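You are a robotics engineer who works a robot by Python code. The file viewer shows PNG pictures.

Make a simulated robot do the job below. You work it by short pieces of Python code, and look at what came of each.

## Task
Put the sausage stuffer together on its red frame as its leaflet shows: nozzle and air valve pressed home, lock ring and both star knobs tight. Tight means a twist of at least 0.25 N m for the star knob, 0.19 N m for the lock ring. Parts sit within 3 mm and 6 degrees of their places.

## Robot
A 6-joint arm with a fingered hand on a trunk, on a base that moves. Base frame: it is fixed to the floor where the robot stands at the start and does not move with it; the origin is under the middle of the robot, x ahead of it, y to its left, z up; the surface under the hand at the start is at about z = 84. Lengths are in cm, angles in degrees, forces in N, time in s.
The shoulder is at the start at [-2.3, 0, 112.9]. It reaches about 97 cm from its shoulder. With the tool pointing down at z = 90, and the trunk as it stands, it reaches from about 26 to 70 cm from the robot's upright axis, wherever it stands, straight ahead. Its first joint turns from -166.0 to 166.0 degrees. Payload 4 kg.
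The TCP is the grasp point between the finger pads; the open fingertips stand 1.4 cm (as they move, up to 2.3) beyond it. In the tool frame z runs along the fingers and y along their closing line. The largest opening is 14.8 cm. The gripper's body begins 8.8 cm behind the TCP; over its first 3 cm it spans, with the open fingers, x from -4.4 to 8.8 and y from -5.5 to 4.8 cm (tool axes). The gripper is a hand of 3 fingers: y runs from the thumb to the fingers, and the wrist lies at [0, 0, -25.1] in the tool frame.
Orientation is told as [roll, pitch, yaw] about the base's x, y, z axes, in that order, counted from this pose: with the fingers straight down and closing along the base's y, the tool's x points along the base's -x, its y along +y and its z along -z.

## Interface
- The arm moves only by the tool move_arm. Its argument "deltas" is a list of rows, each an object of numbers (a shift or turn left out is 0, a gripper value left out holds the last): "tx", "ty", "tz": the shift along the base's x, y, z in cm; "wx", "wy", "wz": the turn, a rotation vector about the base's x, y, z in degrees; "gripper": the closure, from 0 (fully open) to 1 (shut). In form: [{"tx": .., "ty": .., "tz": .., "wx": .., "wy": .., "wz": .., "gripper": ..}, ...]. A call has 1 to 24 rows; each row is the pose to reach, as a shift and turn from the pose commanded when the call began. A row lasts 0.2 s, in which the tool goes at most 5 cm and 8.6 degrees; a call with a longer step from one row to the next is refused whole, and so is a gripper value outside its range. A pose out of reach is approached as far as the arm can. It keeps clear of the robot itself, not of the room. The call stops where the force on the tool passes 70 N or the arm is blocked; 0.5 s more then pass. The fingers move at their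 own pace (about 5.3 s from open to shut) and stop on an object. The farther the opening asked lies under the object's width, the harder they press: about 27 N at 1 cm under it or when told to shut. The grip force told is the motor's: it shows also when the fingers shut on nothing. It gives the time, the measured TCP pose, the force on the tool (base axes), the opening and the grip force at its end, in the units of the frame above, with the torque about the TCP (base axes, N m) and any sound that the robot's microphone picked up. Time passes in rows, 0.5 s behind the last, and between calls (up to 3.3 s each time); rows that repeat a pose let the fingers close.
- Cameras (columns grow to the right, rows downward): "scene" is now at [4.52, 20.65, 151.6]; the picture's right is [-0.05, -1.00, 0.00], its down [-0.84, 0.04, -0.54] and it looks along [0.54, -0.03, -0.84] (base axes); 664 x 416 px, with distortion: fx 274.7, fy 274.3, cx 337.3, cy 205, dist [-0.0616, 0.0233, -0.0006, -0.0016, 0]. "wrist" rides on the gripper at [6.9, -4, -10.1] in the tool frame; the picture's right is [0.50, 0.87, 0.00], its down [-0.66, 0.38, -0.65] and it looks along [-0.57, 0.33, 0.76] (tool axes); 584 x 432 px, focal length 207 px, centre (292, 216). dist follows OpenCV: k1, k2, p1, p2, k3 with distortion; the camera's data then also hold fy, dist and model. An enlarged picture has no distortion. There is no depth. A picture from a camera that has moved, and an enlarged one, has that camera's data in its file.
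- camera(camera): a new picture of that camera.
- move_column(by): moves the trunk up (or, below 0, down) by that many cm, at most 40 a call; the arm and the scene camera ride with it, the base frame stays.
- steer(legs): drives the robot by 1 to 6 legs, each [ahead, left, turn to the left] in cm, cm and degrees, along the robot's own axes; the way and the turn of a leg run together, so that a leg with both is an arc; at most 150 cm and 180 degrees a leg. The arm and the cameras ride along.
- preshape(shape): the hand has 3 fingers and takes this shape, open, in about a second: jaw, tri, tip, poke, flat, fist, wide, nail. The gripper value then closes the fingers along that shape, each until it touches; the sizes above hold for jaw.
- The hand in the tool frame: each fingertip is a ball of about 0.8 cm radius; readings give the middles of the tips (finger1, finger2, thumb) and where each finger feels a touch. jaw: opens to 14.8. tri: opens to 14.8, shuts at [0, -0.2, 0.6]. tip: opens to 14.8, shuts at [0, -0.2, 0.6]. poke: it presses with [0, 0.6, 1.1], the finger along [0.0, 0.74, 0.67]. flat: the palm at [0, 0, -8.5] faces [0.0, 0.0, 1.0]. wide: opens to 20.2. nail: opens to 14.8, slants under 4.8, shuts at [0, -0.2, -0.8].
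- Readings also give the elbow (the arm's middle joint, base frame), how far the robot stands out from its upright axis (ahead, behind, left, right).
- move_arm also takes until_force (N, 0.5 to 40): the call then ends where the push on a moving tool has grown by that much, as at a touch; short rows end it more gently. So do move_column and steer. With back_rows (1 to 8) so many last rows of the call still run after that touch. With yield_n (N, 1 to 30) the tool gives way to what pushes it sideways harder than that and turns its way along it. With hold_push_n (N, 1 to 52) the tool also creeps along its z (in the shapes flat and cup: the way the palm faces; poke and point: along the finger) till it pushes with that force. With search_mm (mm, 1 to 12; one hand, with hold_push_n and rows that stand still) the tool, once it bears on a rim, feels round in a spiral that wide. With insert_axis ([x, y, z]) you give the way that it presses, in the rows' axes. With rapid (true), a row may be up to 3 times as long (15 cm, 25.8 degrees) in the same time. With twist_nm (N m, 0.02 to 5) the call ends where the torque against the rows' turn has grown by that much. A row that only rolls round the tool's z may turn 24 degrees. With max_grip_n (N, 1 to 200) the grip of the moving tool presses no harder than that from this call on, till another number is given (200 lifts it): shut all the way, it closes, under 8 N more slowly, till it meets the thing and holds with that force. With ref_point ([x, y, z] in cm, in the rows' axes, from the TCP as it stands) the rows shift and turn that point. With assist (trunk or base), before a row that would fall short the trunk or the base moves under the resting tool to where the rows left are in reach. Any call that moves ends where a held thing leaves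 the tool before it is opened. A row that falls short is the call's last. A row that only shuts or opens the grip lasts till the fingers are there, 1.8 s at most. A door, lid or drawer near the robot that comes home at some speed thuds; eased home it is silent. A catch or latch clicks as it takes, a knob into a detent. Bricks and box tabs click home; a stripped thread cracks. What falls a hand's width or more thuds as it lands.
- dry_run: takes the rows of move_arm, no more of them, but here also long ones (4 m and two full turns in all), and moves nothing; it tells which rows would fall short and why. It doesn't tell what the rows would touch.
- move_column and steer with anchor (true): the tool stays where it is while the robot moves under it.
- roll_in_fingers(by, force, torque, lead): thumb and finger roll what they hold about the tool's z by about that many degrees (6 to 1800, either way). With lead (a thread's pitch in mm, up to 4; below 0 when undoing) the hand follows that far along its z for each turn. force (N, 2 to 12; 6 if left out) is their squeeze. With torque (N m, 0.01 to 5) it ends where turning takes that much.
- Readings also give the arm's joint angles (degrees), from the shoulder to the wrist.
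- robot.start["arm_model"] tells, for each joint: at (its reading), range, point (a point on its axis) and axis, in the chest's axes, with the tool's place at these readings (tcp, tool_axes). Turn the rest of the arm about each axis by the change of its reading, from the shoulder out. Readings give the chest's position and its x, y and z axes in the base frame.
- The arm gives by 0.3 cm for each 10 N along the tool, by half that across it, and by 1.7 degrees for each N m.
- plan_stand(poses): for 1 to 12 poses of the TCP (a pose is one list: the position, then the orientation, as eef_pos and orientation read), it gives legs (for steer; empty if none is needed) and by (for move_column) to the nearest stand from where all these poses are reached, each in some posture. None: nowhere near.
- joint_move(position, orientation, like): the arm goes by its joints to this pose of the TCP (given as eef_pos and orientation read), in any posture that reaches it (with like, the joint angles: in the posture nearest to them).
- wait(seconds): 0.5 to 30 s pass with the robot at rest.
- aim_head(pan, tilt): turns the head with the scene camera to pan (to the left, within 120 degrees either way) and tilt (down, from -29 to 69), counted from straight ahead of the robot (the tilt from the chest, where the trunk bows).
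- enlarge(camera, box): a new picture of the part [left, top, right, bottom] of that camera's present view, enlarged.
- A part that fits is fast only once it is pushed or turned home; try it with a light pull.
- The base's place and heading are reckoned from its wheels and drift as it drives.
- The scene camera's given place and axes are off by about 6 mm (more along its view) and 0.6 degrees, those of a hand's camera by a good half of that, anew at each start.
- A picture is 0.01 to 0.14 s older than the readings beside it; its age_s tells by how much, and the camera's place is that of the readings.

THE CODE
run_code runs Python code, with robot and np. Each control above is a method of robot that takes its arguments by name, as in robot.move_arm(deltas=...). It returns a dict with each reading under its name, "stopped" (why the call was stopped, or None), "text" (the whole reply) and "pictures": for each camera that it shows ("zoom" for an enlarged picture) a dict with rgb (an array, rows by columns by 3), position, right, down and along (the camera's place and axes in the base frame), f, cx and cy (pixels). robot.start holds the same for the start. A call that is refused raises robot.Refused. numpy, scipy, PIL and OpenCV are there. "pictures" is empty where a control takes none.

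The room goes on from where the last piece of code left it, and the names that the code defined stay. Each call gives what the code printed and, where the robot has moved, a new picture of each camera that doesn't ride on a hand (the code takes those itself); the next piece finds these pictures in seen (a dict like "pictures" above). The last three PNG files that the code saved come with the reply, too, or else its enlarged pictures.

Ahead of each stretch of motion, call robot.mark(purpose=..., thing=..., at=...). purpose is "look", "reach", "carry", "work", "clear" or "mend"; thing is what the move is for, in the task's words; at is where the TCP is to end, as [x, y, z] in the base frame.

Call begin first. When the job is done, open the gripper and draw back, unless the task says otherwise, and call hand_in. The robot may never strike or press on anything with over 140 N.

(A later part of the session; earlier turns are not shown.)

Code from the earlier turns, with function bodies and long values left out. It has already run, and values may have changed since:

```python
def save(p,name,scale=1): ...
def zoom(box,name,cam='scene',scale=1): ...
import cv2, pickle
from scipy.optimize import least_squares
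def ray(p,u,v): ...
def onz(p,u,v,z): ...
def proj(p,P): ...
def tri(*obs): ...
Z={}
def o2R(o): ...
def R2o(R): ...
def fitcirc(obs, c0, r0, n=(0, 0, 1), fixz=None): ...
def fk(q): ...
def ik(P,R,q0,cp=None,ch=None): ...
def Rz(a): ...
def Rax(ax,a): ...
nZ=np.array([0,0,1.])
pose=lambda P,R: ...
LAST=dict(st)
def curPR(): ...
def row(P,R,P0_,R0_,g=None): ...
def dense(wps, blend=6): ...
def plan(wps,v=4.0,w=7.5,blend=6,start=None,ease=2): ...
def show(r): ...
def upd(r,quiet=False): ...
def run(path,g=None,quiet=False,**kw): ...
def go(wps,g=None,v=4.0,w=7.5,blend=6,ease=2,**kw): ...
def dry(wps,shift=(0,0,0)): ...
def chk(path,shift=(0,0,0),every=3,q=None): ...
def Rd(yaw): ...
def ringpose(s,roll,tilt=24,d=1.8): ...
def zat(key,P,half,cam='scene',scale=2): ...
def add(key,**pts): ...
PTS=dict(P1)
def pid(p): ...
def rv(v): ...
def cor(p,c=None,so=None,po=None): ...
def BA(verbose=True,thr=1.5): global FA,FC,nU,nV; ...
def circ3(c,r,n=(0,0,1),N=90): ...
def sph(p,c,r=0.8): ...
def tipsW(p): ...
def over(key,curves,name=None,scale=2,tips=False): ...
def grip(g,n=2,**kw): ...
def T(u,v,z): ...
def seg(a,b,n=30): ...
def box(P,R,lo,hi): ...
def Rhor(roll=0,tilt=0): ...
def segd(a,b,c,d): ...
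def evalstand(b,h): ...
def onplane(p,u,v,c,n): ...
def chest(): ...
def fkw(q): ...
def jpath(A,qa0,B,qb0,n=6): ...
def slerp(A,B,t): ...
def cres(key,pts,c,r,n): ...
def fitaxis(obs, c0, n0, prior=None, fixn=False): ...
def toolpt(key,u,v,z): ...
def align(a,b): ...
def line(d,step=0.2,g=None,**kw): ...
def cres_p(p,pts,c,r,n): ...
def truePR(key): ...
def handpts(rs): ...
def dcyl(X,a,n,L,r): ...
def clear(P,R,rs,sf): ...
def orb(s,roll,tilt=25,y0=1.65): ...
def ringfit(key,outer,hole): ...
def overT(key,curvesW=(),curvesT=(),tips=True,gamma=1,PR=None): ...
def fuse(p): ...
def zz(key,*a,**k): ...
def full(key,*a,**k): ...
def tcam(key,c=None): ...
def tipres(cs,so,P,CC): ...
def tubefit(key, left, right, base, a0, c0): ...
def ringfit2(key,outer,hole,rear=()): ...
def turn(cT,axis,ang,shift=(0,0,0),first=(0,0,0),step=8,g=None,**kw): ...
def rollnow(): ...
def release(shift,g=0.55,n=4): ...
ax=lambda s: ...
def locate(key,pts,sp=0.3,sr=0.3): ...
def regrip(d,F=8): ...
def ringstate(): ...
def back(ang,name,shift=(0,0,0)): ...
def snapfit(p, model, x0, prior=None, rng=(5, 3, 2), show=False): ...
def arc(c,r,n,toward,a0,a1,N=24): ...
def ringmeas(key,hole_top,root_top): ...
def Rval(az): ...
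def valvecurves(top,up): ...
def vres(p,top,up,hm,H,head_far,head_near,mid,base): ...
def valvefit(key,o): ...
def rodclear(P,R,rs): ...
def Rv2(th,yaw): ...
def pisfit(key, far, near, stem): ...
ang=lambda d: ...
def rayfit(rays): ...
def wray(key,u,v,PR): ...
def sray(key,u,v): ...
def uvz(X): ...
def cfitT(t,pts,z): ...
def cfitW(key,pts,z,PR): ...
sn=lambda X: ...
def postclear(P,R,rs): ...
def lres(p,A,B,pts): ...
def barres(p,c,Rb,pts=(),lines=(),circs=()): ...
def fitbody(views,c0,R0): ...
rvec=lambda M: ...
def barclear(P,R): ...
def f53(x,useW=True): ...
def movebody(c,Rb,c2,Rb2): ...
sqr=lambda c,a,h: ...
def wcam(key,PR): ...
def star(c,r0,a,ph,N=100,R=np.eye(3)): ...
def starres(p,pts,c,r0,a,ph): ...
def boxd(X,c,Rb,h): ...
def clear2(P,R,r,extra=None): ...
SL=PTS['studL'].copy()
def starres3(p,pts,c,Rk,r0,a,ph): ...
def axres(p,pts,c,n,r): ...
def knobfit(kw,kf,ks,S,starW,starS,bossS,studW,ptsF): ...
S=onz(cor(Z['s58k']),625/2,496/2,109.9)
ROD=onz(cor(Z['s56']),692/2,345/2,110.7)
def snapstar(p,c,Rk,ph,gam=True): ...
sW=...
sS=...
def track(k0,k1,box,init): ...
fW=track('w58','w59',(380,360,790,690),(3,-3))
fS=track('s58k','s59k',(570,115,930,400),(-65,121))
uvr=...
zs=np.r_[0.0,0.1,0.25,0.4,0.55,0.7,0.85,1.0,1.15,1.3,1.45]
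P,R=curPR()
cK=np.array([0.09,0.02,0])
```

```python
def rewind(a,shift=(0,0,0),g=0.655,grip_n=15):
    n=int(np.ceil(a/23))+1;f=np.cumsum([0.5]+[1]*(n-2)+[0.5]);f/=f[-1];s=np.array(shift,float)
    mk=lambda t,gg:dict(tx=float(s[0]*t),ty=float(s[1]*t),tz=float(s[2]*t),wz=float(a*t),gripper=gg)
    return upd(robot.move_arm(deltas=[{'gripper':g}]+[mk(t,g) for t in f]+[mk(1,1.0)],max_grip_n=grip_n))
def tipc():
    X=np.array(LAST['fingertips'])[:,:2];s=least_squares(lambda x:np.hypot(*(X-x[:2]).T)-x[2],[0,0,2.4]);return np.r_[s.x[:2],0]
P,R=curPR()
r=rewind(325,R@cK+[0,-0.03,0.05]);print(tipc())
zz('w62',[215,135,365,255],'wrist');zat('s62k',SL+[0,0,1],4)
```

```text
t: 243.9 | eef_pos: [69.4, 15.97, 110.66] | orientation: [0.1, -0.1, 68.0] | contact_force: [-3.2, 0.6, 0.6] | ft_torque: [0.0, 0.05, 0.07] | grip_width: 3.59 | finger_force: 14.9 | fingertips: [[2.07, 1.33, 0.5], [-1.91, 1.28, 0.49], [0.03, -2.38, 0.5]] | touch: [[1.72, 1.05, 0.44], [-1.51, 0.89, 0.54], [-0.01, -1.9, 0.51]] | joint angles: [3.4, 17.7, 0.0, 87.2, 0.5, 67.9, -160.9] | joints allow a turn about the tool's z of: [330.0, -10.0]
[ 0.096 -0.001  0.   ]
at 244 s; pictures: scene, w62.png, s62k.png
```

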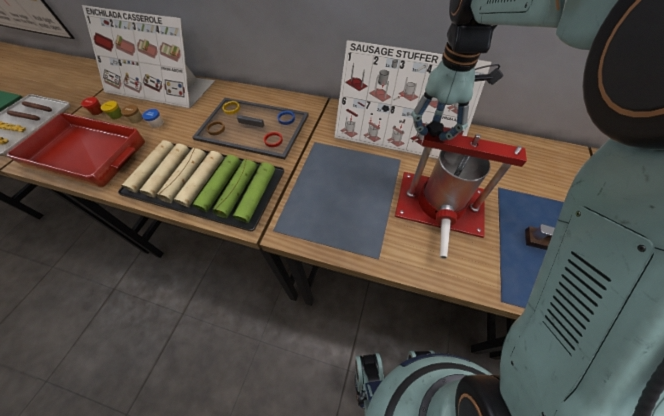

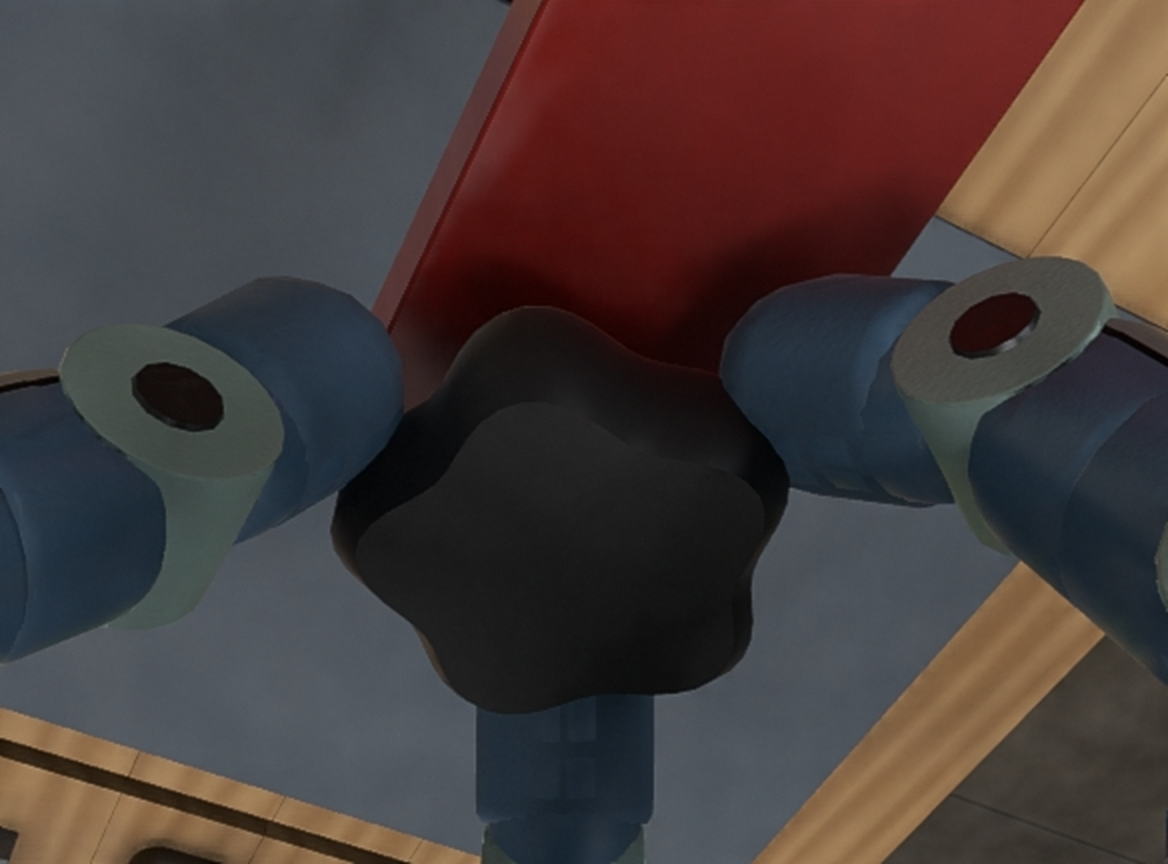

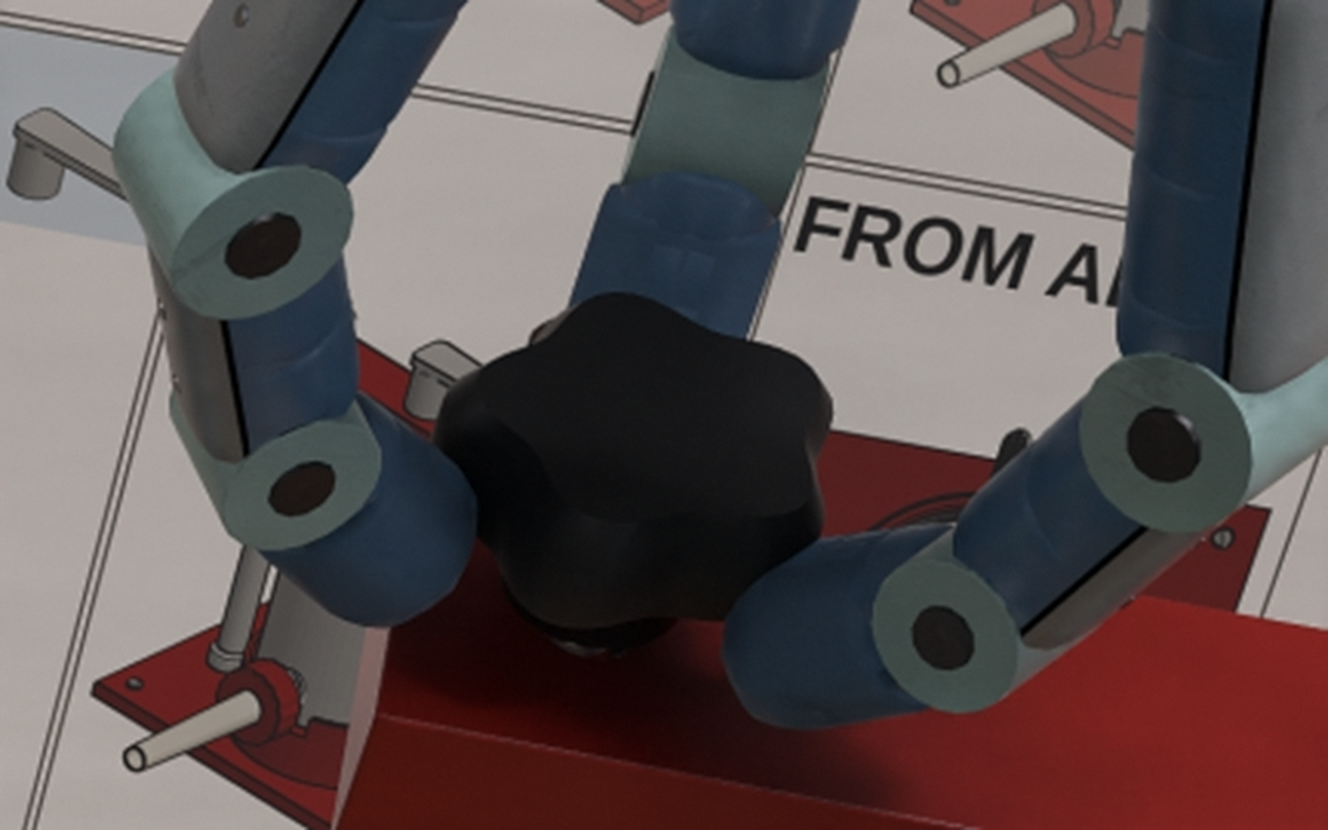

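```python
P,R=curPR()
r=turn(np.array([0.03,-0.06,0]),-nZ,325,shift=(0,0,-0.12),step=16,twist_nm=0.13)
print(curPR()[0]-P)
zz('w63',[215,135,365,255],'wrist');zat('s63k',SL+[0,0,1],4)
```

```text
t: 248.7 | eef_pos: [69.28, 15.93, 110.41] | orientation: [0.2, 0.0, 103.1] | contact_force: [-5.5, 0.4, 0.4] | ft_torque: [0.01, 0.03, 0.02] | grip_width: 3.55 | finger_force: 14.6 | fingertips: [[2.17, 1.24, 0.59], [-2.1, 1.23, 0.62], [0.03, -2.38, 0.5]] | touch: [[1.6, 1.01, 0.59], [-1.63, 0.88, 0.6], [-0.06, -1.87, 0.58]] | joint angles: [3.4, 17.6, 0.0, 87.4, 0.4, 67.8, 164.1] | joints allow a turn about the tool's z of: [0.0, -330.0]
[-0.12 -0.04 -0.25]
at 249 s; pictures: scene, w63.png, s63k.png
```

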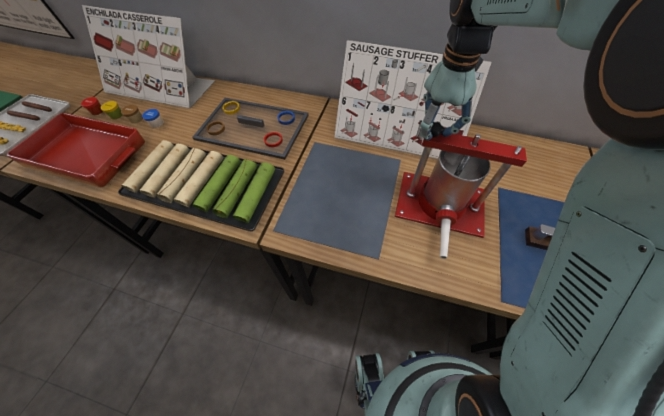

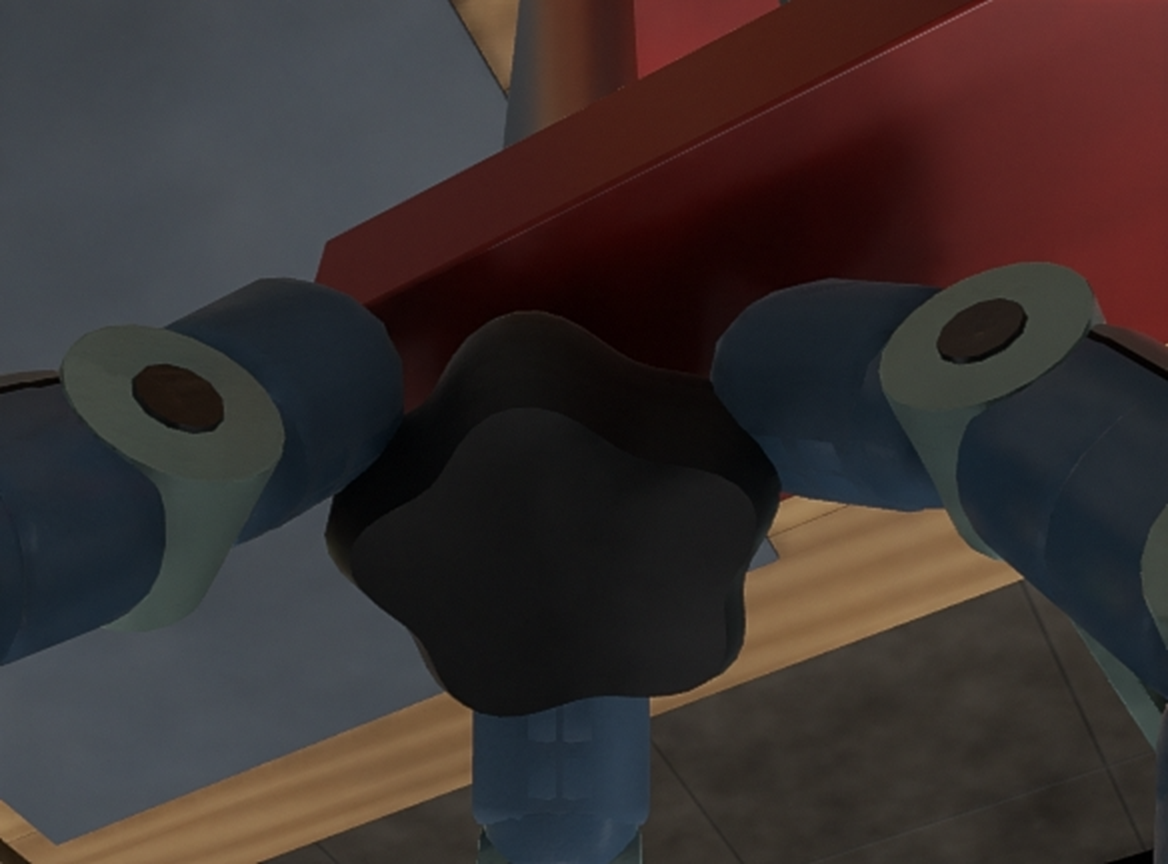

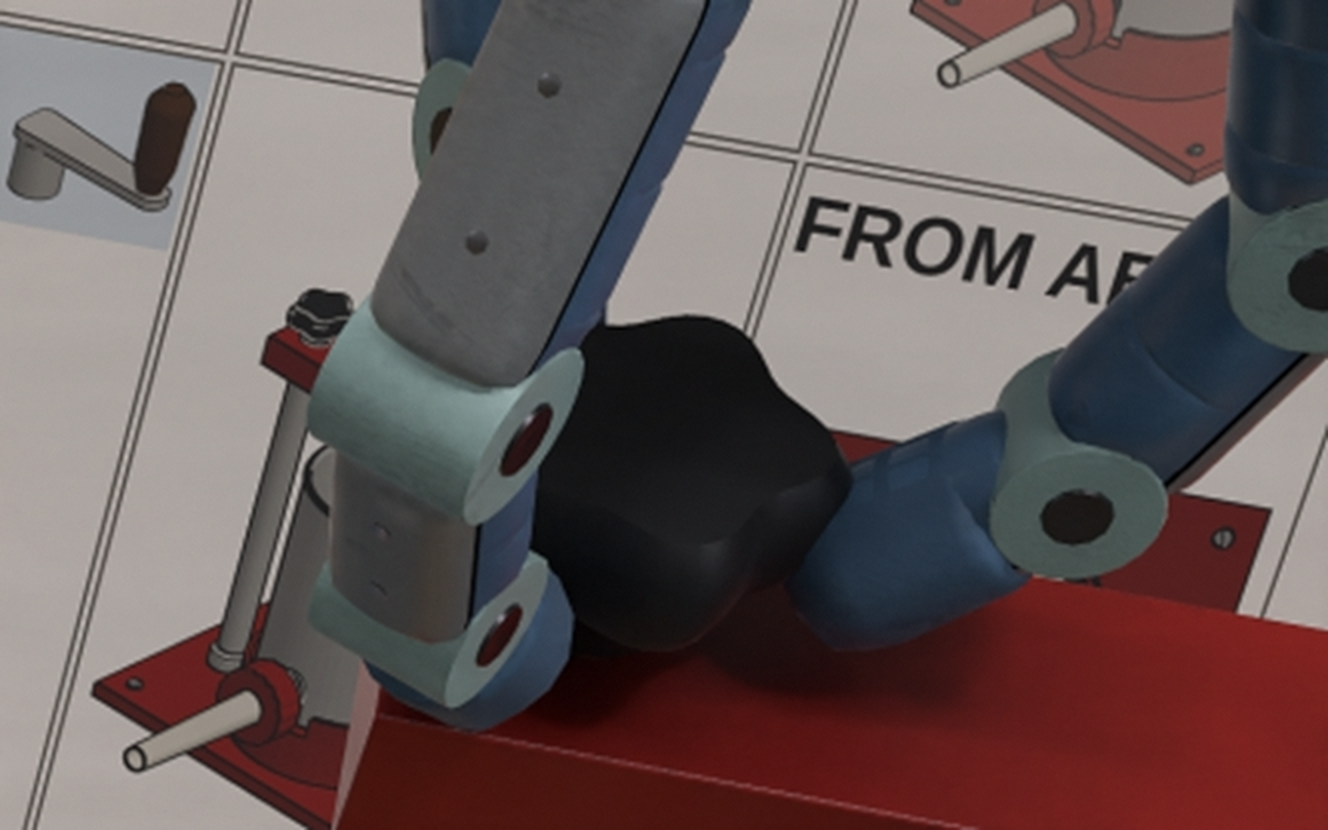

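```python
r=rewind(325,[-0.15,0.02,0.1]);print(tipc())
zat('s64k',SL+[0,0,1],4)
P,R=curPR()
r=turn(np.zeros(3),-nZ,325,shift=(0,0,-0.115),step=15,twist_nm=0.13)
print(curPR()[0]-P)
zz('w65',[215,135,365,255],'wrist');zat('s65k',SL+[0,0,1],4)
```

```text
t: 255.0 | eef_pos: [69.4, 16.06, 110.68] | orientation: [-0.3, 0.2, 68.1] | contact_force: [0.0, -0.8, -0.6] | ft_torque: [0.03, -0.03, 0.0] | grip_width: 3.41 | finger_force: 11.3 | fingertips: [[2.3, 1.29, 0.45], [-1.95, 1.31, 0.61], [-0.08, -2.52, 0.69]] | touch: [[1.65, 0.99, 0.51], [-1.59, 0.79, 0.61], [-0.08, -1.86, 0.63]] | joint angles: [3.2, 17.3, 0.0, 87.6, 0.1, 67.5, -160.7] | joints allow a turn about the tool's z of: [330.0, -10.0]
[ 0.169 -0.027  0.   ]
t: 260.0 | eef_pos: [69.26, 15.94, 110.62] | orientation: [-0.4, 0.1, 103.0] | contact_force: [0.4, 0.6, 0.2] | ft_torque: [0.04, -0.03, 0.04] | grip_width: 3.4 | finger_force: 15.1 | fingertips: [[2.03, 1.18, 0.49], [-1.98, 1.12, 0.47], [0.03, -2.35, 0.55]] | touch: [[1.74, 0.91, 0.53], [-1.63, 0.78, 0.53], [-0.12, -2.02, 0.68]] | joint angles: [3.5, 17.1, 0.0, 88.1, 0.5, 67.0, 163.9] | joints allow a turn about the tool's z of: [0.0, -330.0]
[-0.14 -0.12 -0.06]
at 260 s; pictures: scene, s64k.png, w65.png, s65k.png
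```

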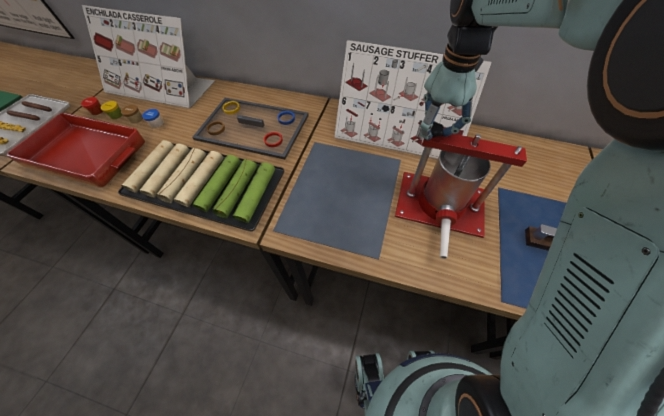

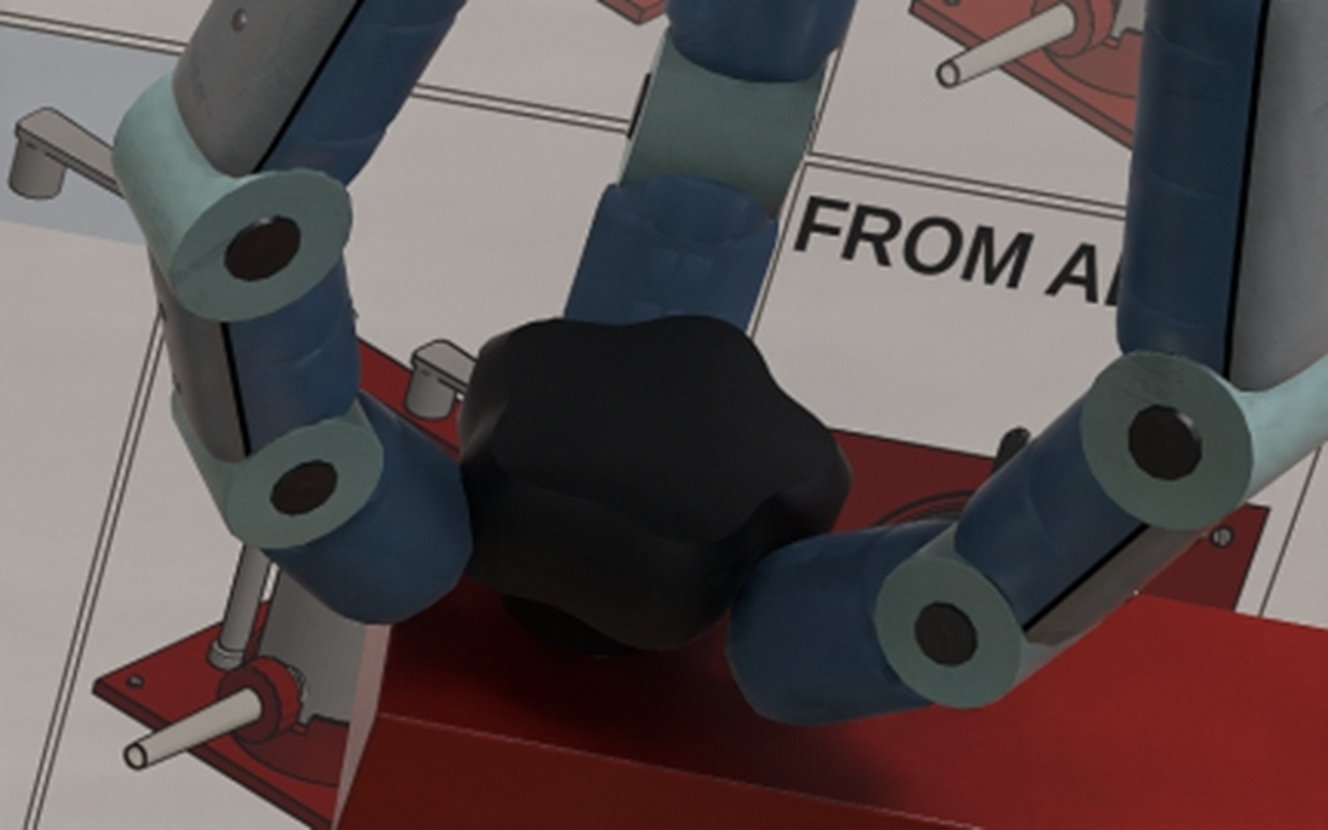

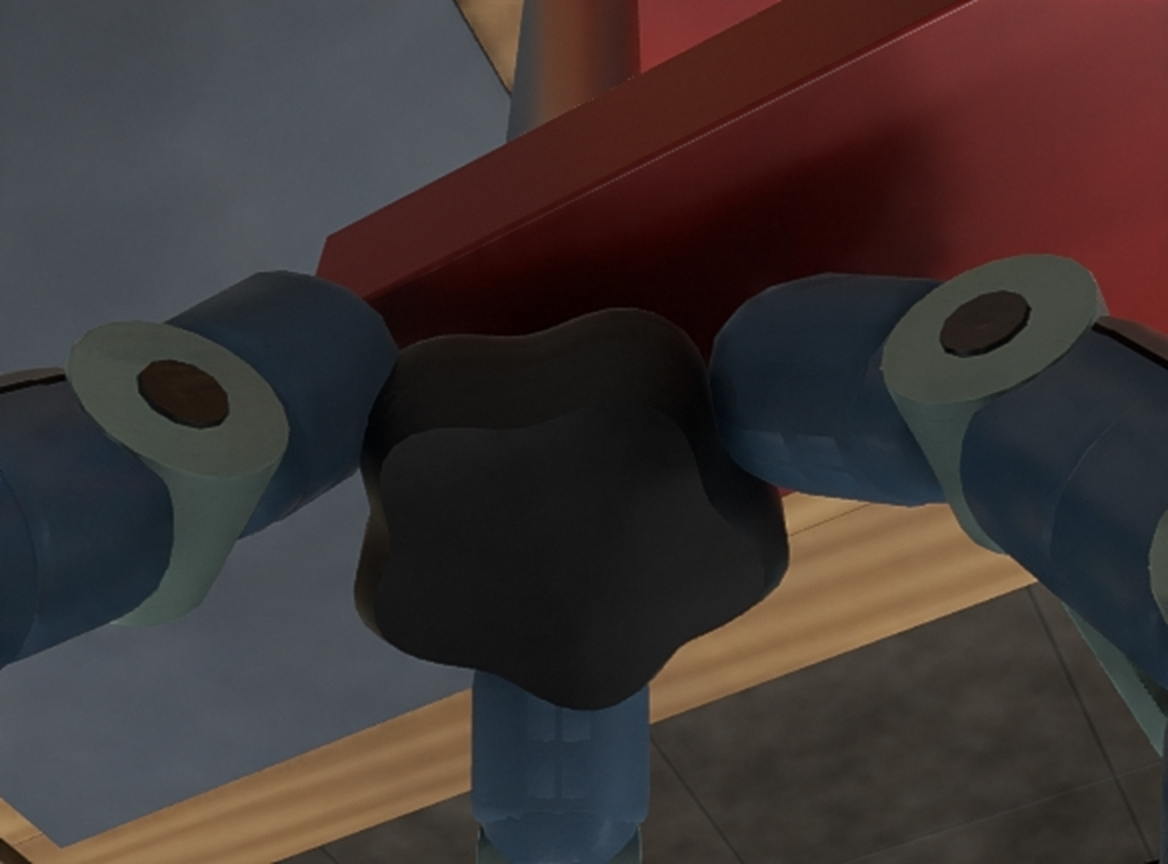

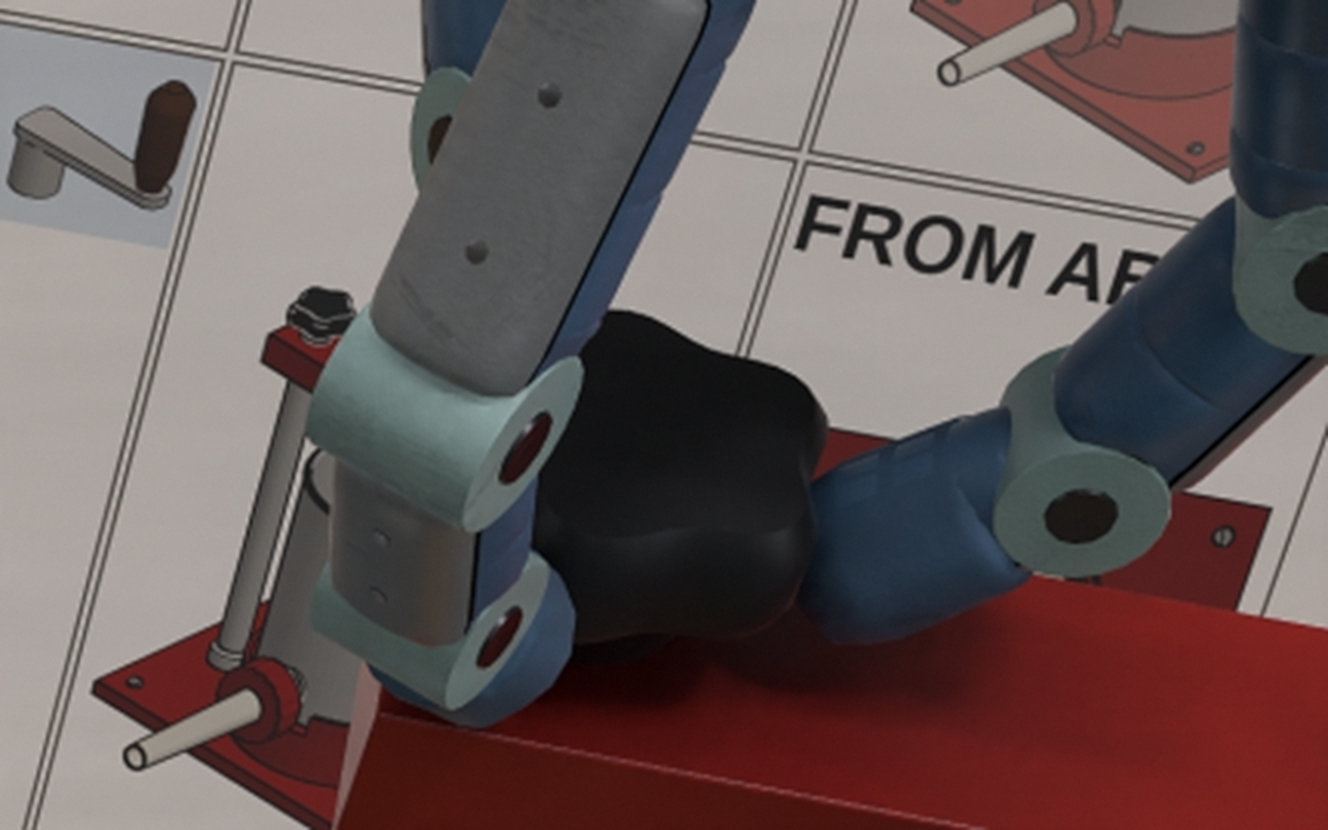

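```python
r=rewind(325,[0,0,0.05])
P,R=curPR()
r=turn(np.zeros(3),-nZ,325,shift=(0,0,-0.115),step=14.2,twist_nm=0.13)
print(curPR()[0]-P)
zz('w66',[215,135,365,255],'wrist');zat('s66k',SL+[0,0,1],4)
```

```text
t: 266.1 | eef_pos: [69.25, 15.93, 110.6] | orientation: [-0.2, 0.3, 68.2] | contact_force: [1.2, -2.2, 0.1] | ft_torque: [-0.03, 0.01, -0.01] | grip_width: 3.27 | finger_force: 14.8 | fingertips: [[2.06, 1.16, 0.6], [-2.18, 1.16, 0.57], [0.03, -2.35, 0.55]] | touch: [[1.68, 0.86, 0.6], [-1.77, 0.91, 0.51], [-0.13, -1.89, 0.59]] | joint angles: [3.3, 17.3, 0.0, 87.8, 0.1, 67.4, -160.9] | joints allow a turn about the tool's z of: [330.0, -10.0]
t: 271.3 | eef_pos: [69.32, 15.87, 110.43] | orientation: [-0.3, 0.0, 103.3] | contact_force: [0.5, -3.0, -0.5] | ft_torque: [-0.01, -0.06, 0.03] | grip_width: 3.23 | finger_force: 15.7 | fingertips: [[2.06, 1.16, 0.6], [-2.18, 1.16, 0.57], [0.03, -2.35, 0.55]] | touch: [[1.56, 0.93, 0.55], [-1.72, 0.92, 0.46], [-0.16, -2.04, 0.62]] | joint angles: [3.5, 17.2, 0.0, 88.1, 0.6, 67.0, 163.6] | joints allow a turn about the tool's z of: [0.0, -330.0]
[ 0.07 -0.06 -0.17]
at 271 s; pictures: scene, w66.png, s66k.png
```

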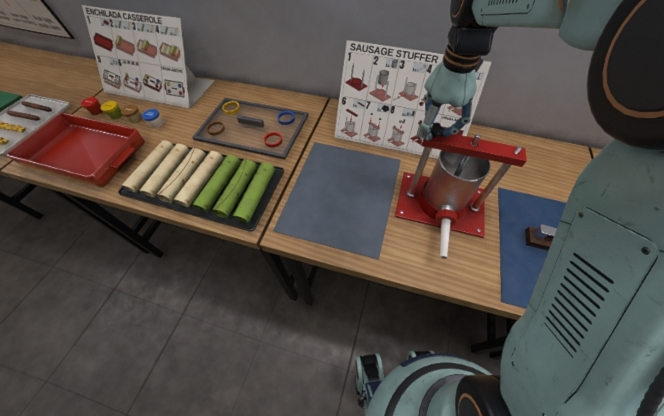

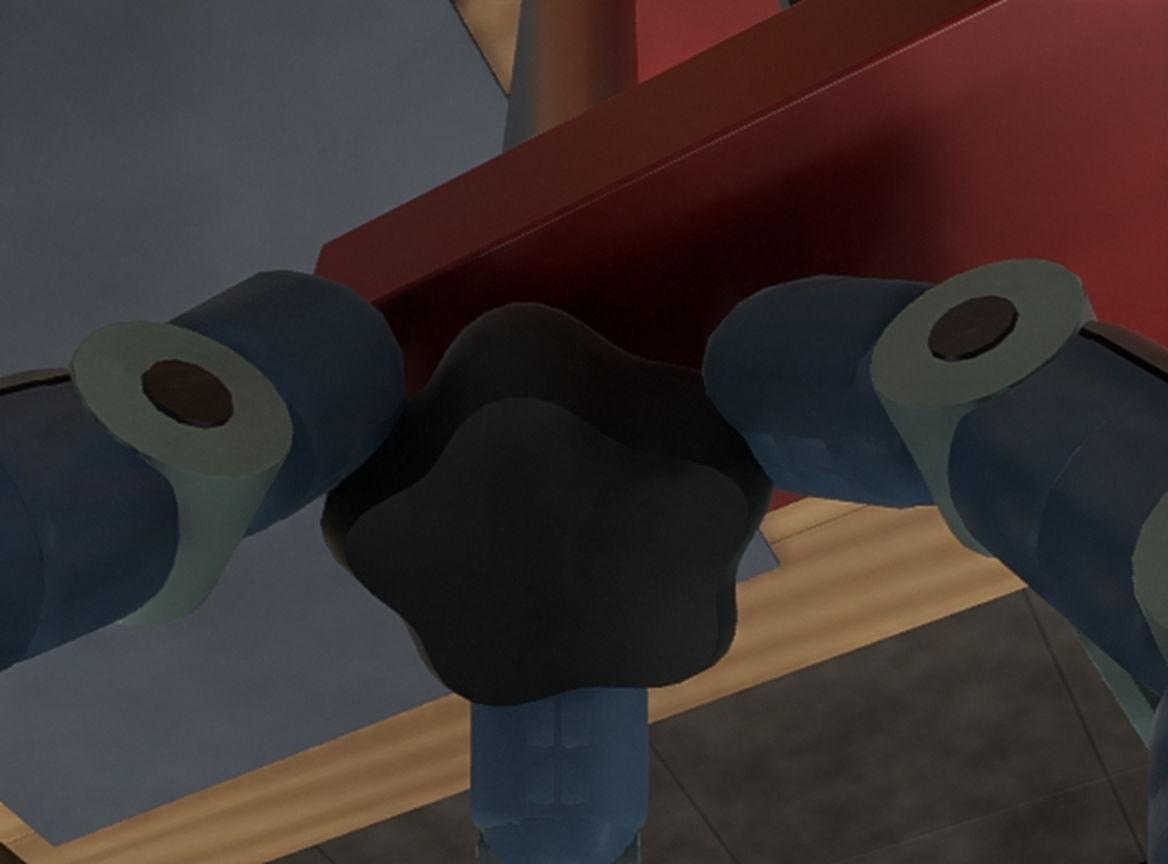

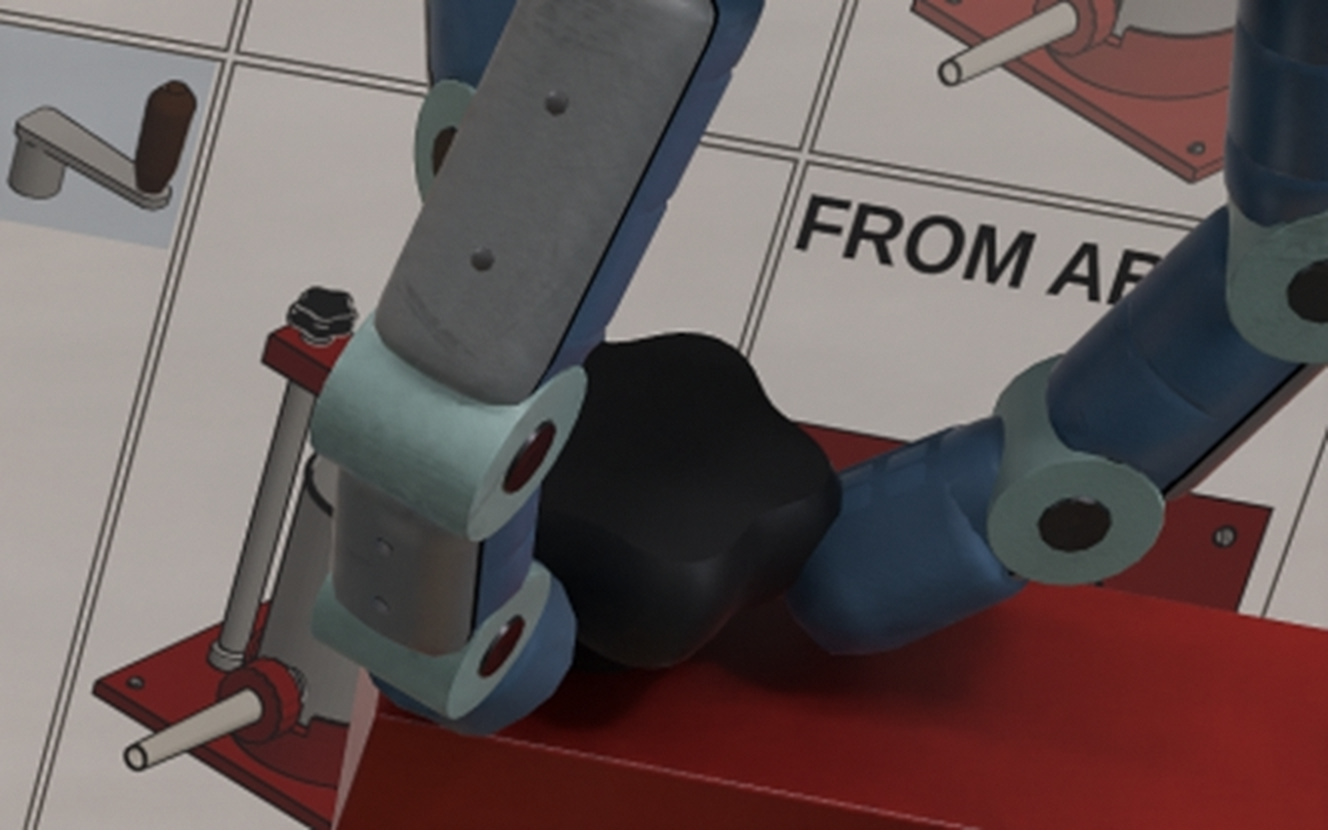

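```python
r=rewind(260,[0,-0.04,0.0],grip_n=20)
P,R=curPR()
r=turn(np.zeros(3),-nZ,235,shift=(0,0,-0.06),step=10.3,twist_nm=0.15)
print(curPR()[0]-P)
zz('w67',[215,135,365,255],'wrist');zat('s67k',SL+[0,0,1],4)
```

```text
t: 276.9 | eef_pos: [69.26, 15.88, 110.47] | orientation: [-0.3, 0.1, 3.1] | contact_force: [0.1, -0.9, -1.1] | ft_torque: [-0.01, 0.01, -0.02] | grip_width: 3.6 | finger_force: 20.1 | fingertips: [[2.02, 1.22, 0.47], [-2.18, 1.16, 0.57], [-0.1, -2.38, 0.52]] | touch: [[1.61, 0.96, 0.48], [-1.71, 1.01, 0.52], [-0.12, -1.98, 0.5]] | joint angles: [3.4, 17.4, 0.0, 88.0, 0.3, 67.3, -96.0] | joints allow a turn about the tool's z of: [260.0, -70.0]
t: 281.8 | eef_pos: [69.47, 15.73, 110.21] | orientation: [-0.3, -0.1, 158.3] | contact_force: [0.8, -0.5, 0.0] | ft_torque: [0.03, -0.06, 0.1] | grip_width: 3.62 | finger_force: 19.5 | fingertips: [[2.01, 1.05, 0.52], [-2.05, 1.38, 0.52], [-0.02, -2.45, 0.53]] | touch: [[1.62, 0.82, 0.42], [-1.69, 0.97, 0.52], [-0.1, -1.98, 0.47]] | joint angles: [3.8, 17.6, 0.0, 87.9, 0.9, 67.1, 108.2] | joints allow a turn about the tool's z of: [60.0, -280.0] | stopped in row 22: the torque grew by the amount asked; the commanded pose is now the measured one
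[ 0.21 -0.15 -0.26]
at 282 s; pictures: scene, w67.png, s67k.png
```

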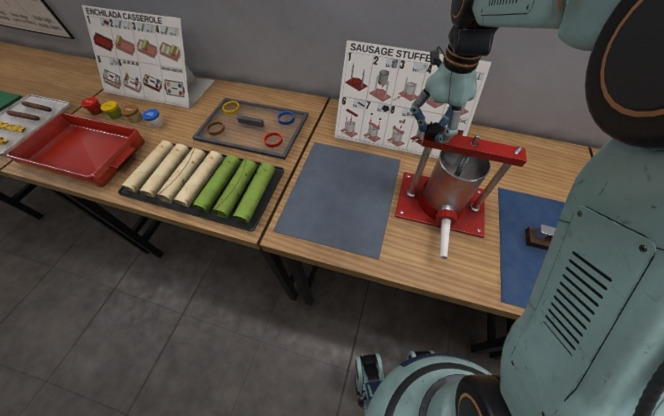

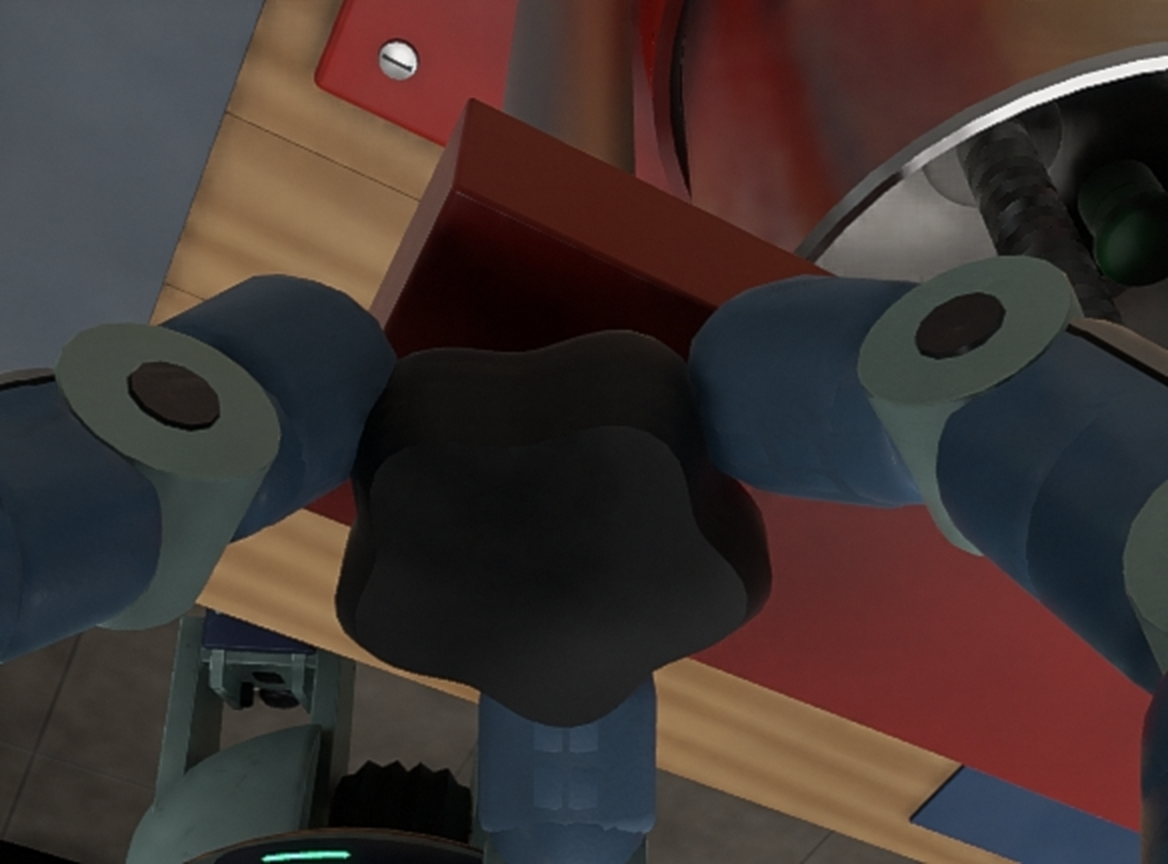

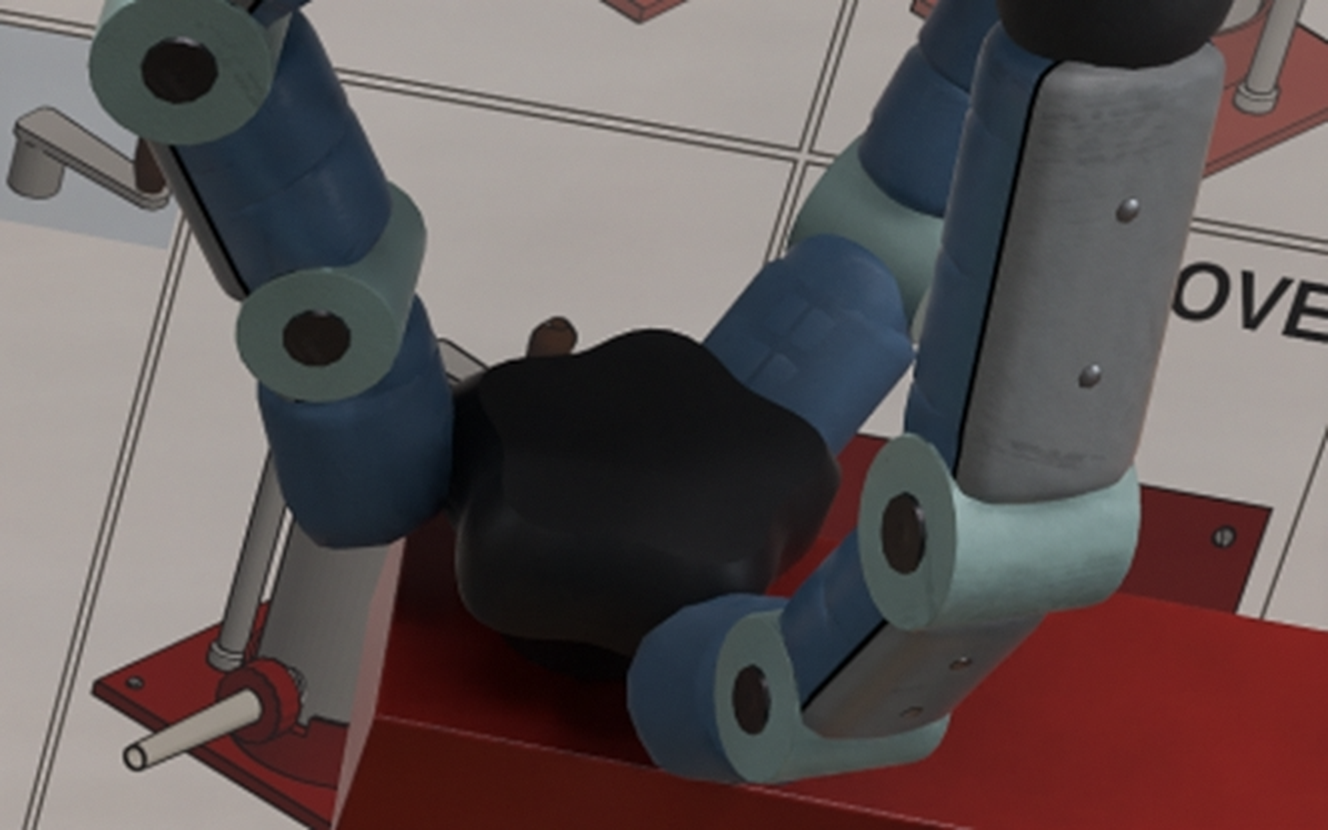

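```python
def snug(a,tw,step=2.5,**kw):
    n=int(np.ceil(a/step));return upd(robot.move_arm(deltas=[{'wz':-a*(i+1)/n} for i in range(n)],twist_nm=tw,**kw))
r=snug(18,0.32)
zat('s68k',SL+[0,0,1],4)
```

```text
t: 285.1 | eef_pos: [69.47, 15.69, 110.19] | orientation: [0.0, 0.1, 144.8] | contact_force: [-0.2, -0.9, 0.3] | ft_torque: [-0.04, -0.02, 0.37] | grip_width: 3.62 | finger_force: 20.2 | fingertips: [[1.9, 1.05, 0.45], [-2.08, 1.19, 0.56], [-0.02, -2.45, 0.53]] | touch: [[1.51, 0.77, 0.46], [-1.67, 0.87, 0.43], [-0.19, -1.92, 0.47]] | joint angles: [3.7, 17.6, 0.0, 87.9, 0.6, 67.0, 121.9] | joints allow a turn about the tool's z of: [50.0, -290.0] | stopped in row 7: the torque grew by the amount asked; the commanded pose is now the measured one
at 285 s; pictures: scene, s68k.png
```

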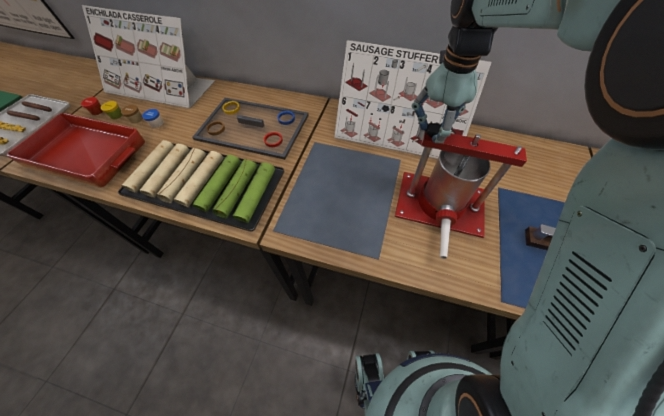

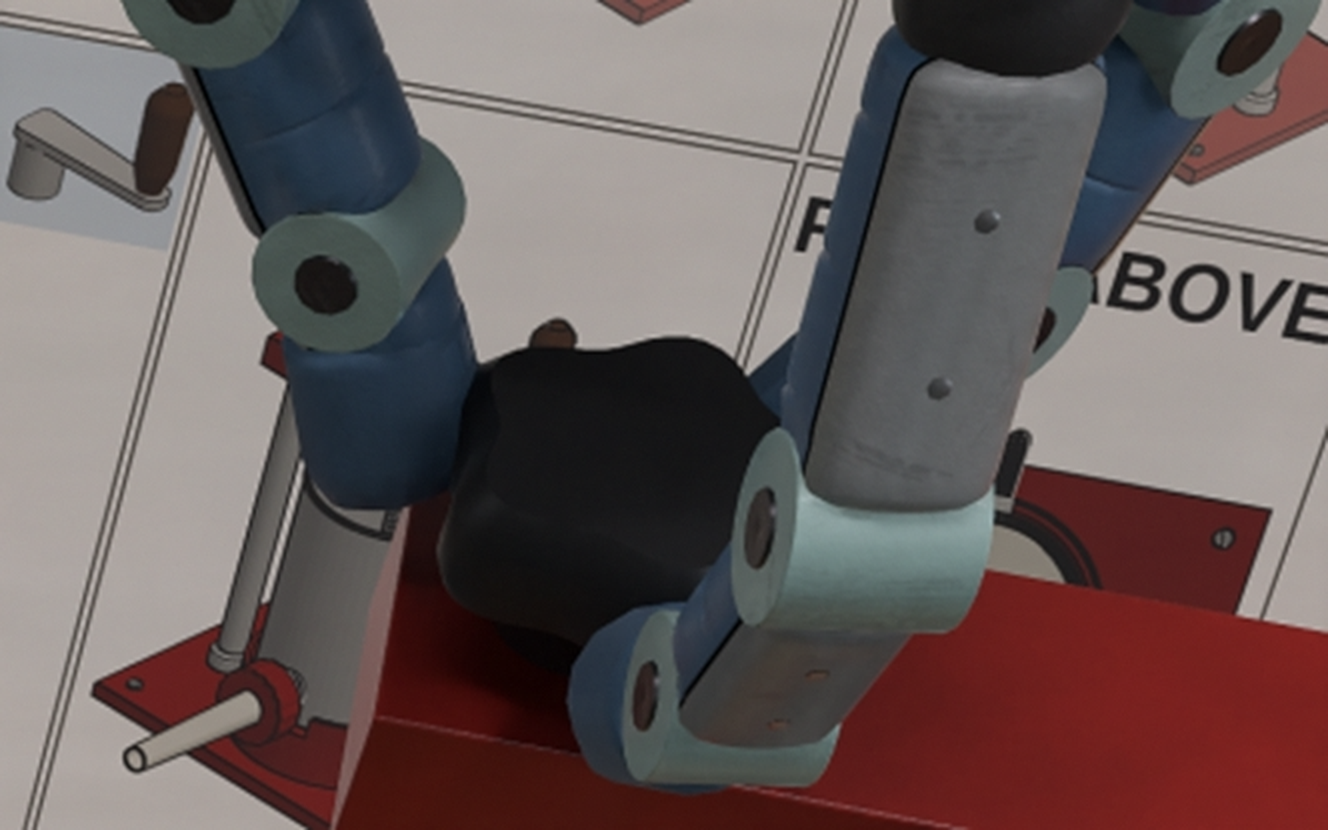

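```python
P,R=curPR();K2=np.array([61.34,-30.8,86.5]);RK=Rd(-28)
wps=[(P+[0,0,4.0],Rz(8)@R),(np.array([65.5,-8,114.5]),Rd(-140)),(np.array([62.0,-29.5,108.0]),Rd(-70)),(np.r_[K2[:2]+[-.2,-.25],89.6],RK)]
path=plan(wps,v=3.8,w=8.3,blend=4);chk(path,every=4)
cl=np.array([clear2(*x,3.6) for x in path]);print(cl.T)
if cl[2:].min()>1.4:
    robot.mark(purpose='clear',thing='star knob',at=[float(P[0]),float(P[1]),114.2])
    r=upd(robot.move_arm(deltas=[{'gripper':0.62}]))
    if r['grip_width']>5:
        robot.mark(purpose='reach',thing='star knob',at=[61.2,-31.0,86.5])
        r=run(plan(wps,v=3.8,w=8.3,blend=4))
        zat('s69k',SL+[0,0,1],4);full('w69f','wrist');zz('w69',[215,115,365,255],'wrist')
```

```text
0 [ 69.5  15.7 111.7] [  4.  17.   0.  86.   0.  69. 119.] 0.0
   4 [ 68.    6.7 114.3] [14. 16.  0. 84.  2. 73. 78.] 0.0
   8 [ 66.1  -4.7 114.4] [27. 20.  0. 79.  4. 75. 32.] 0.0
   12 [ 64.4 -15.1 112.4] [ 38.  27.   0.  71.   5.  76. -11.] 0.0
   16 [ 62.7 -25.  109.4] [ 46.  38.   0.  58.   5.  79. -52.] 0.0
   20 [ 61.6 -30.2 100.2] [ 49.  48.   0.  56.   6.  72. -88.] 0.0
   24 [ 61.1 -31.   89.6] [  49.   55.    0.   59.    6.   61. -113.] 0.0
[[ 2.   2.8  2.9  3.4  5.4  7.8 10.5 13.4 16.5 18.4 19.8 21.4 23.3 25.5 28.  30.8 33.8 36.1 37.6 38.6 39.2 39.8 40.6 40.6 40.5]
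 [13.6 13.6 12.1  9.   6.1  3.8  3.1  3.8  3.1  3.6  5.4  7.9 10.5 11.6 12.8 14.6 16.6 18.4 19.7 20.5 21.  21.6 22.3 22.7 22.6]
 [ 5.3  5.4  4.1  2.4  2.9  2.2  2.9  5.2  8.  10.9 13.5 14.3 15.6 17.4 19.6 22.2 25.  27.3 28.8 29.7 30.2 30.9 31.6 31.7 31.6]
 [ 7.5  9.6 10.  10.1 10.1 10.1 10.2 10.2 10.6 11.7 13.1 14.8 16.  17.4 18.8 20.3 22.1 23.8 24.8 24.9 24.9 25.5 26.2 26.8 27. ]
 [41.4 41.6 39.6 36.7 34.  31.5 29.2 27.1 25.2 23.5 22.1 20.7 19.5 17.5 15.8 14.6 13.9 13.5 13.  11.4  9.1  7.2  5.7  5.1  4.9]
 [ 2.1  4.1  4.5  4.6  4.6  4.6  4.7  4.7  4.7  4.7  5.6  7.5  9.2 10.6 12.  13.7 15.4 17.1 18.3 19.1 19.6 20.8 21.5 21.7 21.5]]
t: 286.4 | eef_pos: [69.43, 15.71, 110.19] | orientation: [-0.1, 0.2, 144.1] | contact_force: [-0.2, -0.2, -0.4] | mean force: [0.46, -0.14, 0.29] | ft_torque: [-0.02, 0.04, 0.0] | grip_width: 5.76 | finger_force: 0.1 | fingertips: [[3.11, 1.81, 0.59], [-3.11, 1.8, 0.47], [0.02, -3.69, 0.56]] | joint angles: [3.7, 17.6, 0.0, 88.0, 0.6, 67.0, 122.7] | joints allow a turn about the tool's z of: [50.0, -290.0]
t: 292.3 | eef_pos: [60.93, -31.19, 89.65] | orientation: [0.2, 0.0, -28.0] | contact_force: [0.1, 0.0, 0.2] | ft_torque: [-0.03, -0.02, 0.03] | grip_width: 5.7 | finger_force: 0.0 | fingertips: [[3.11, 1.81, 0.59], [-3.11, 1.8, 0.47], [0.02, -3.69, 0.56]] | joint angles: [49.3, 55.3, 0.0, 59.2, 6.6, 61.0, -113.6] | joints allow a turn about the tool's z of: [280.0, -50.0]
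at 292 s; pictures: scene, s69k.png, w69f.png, w69.png
```

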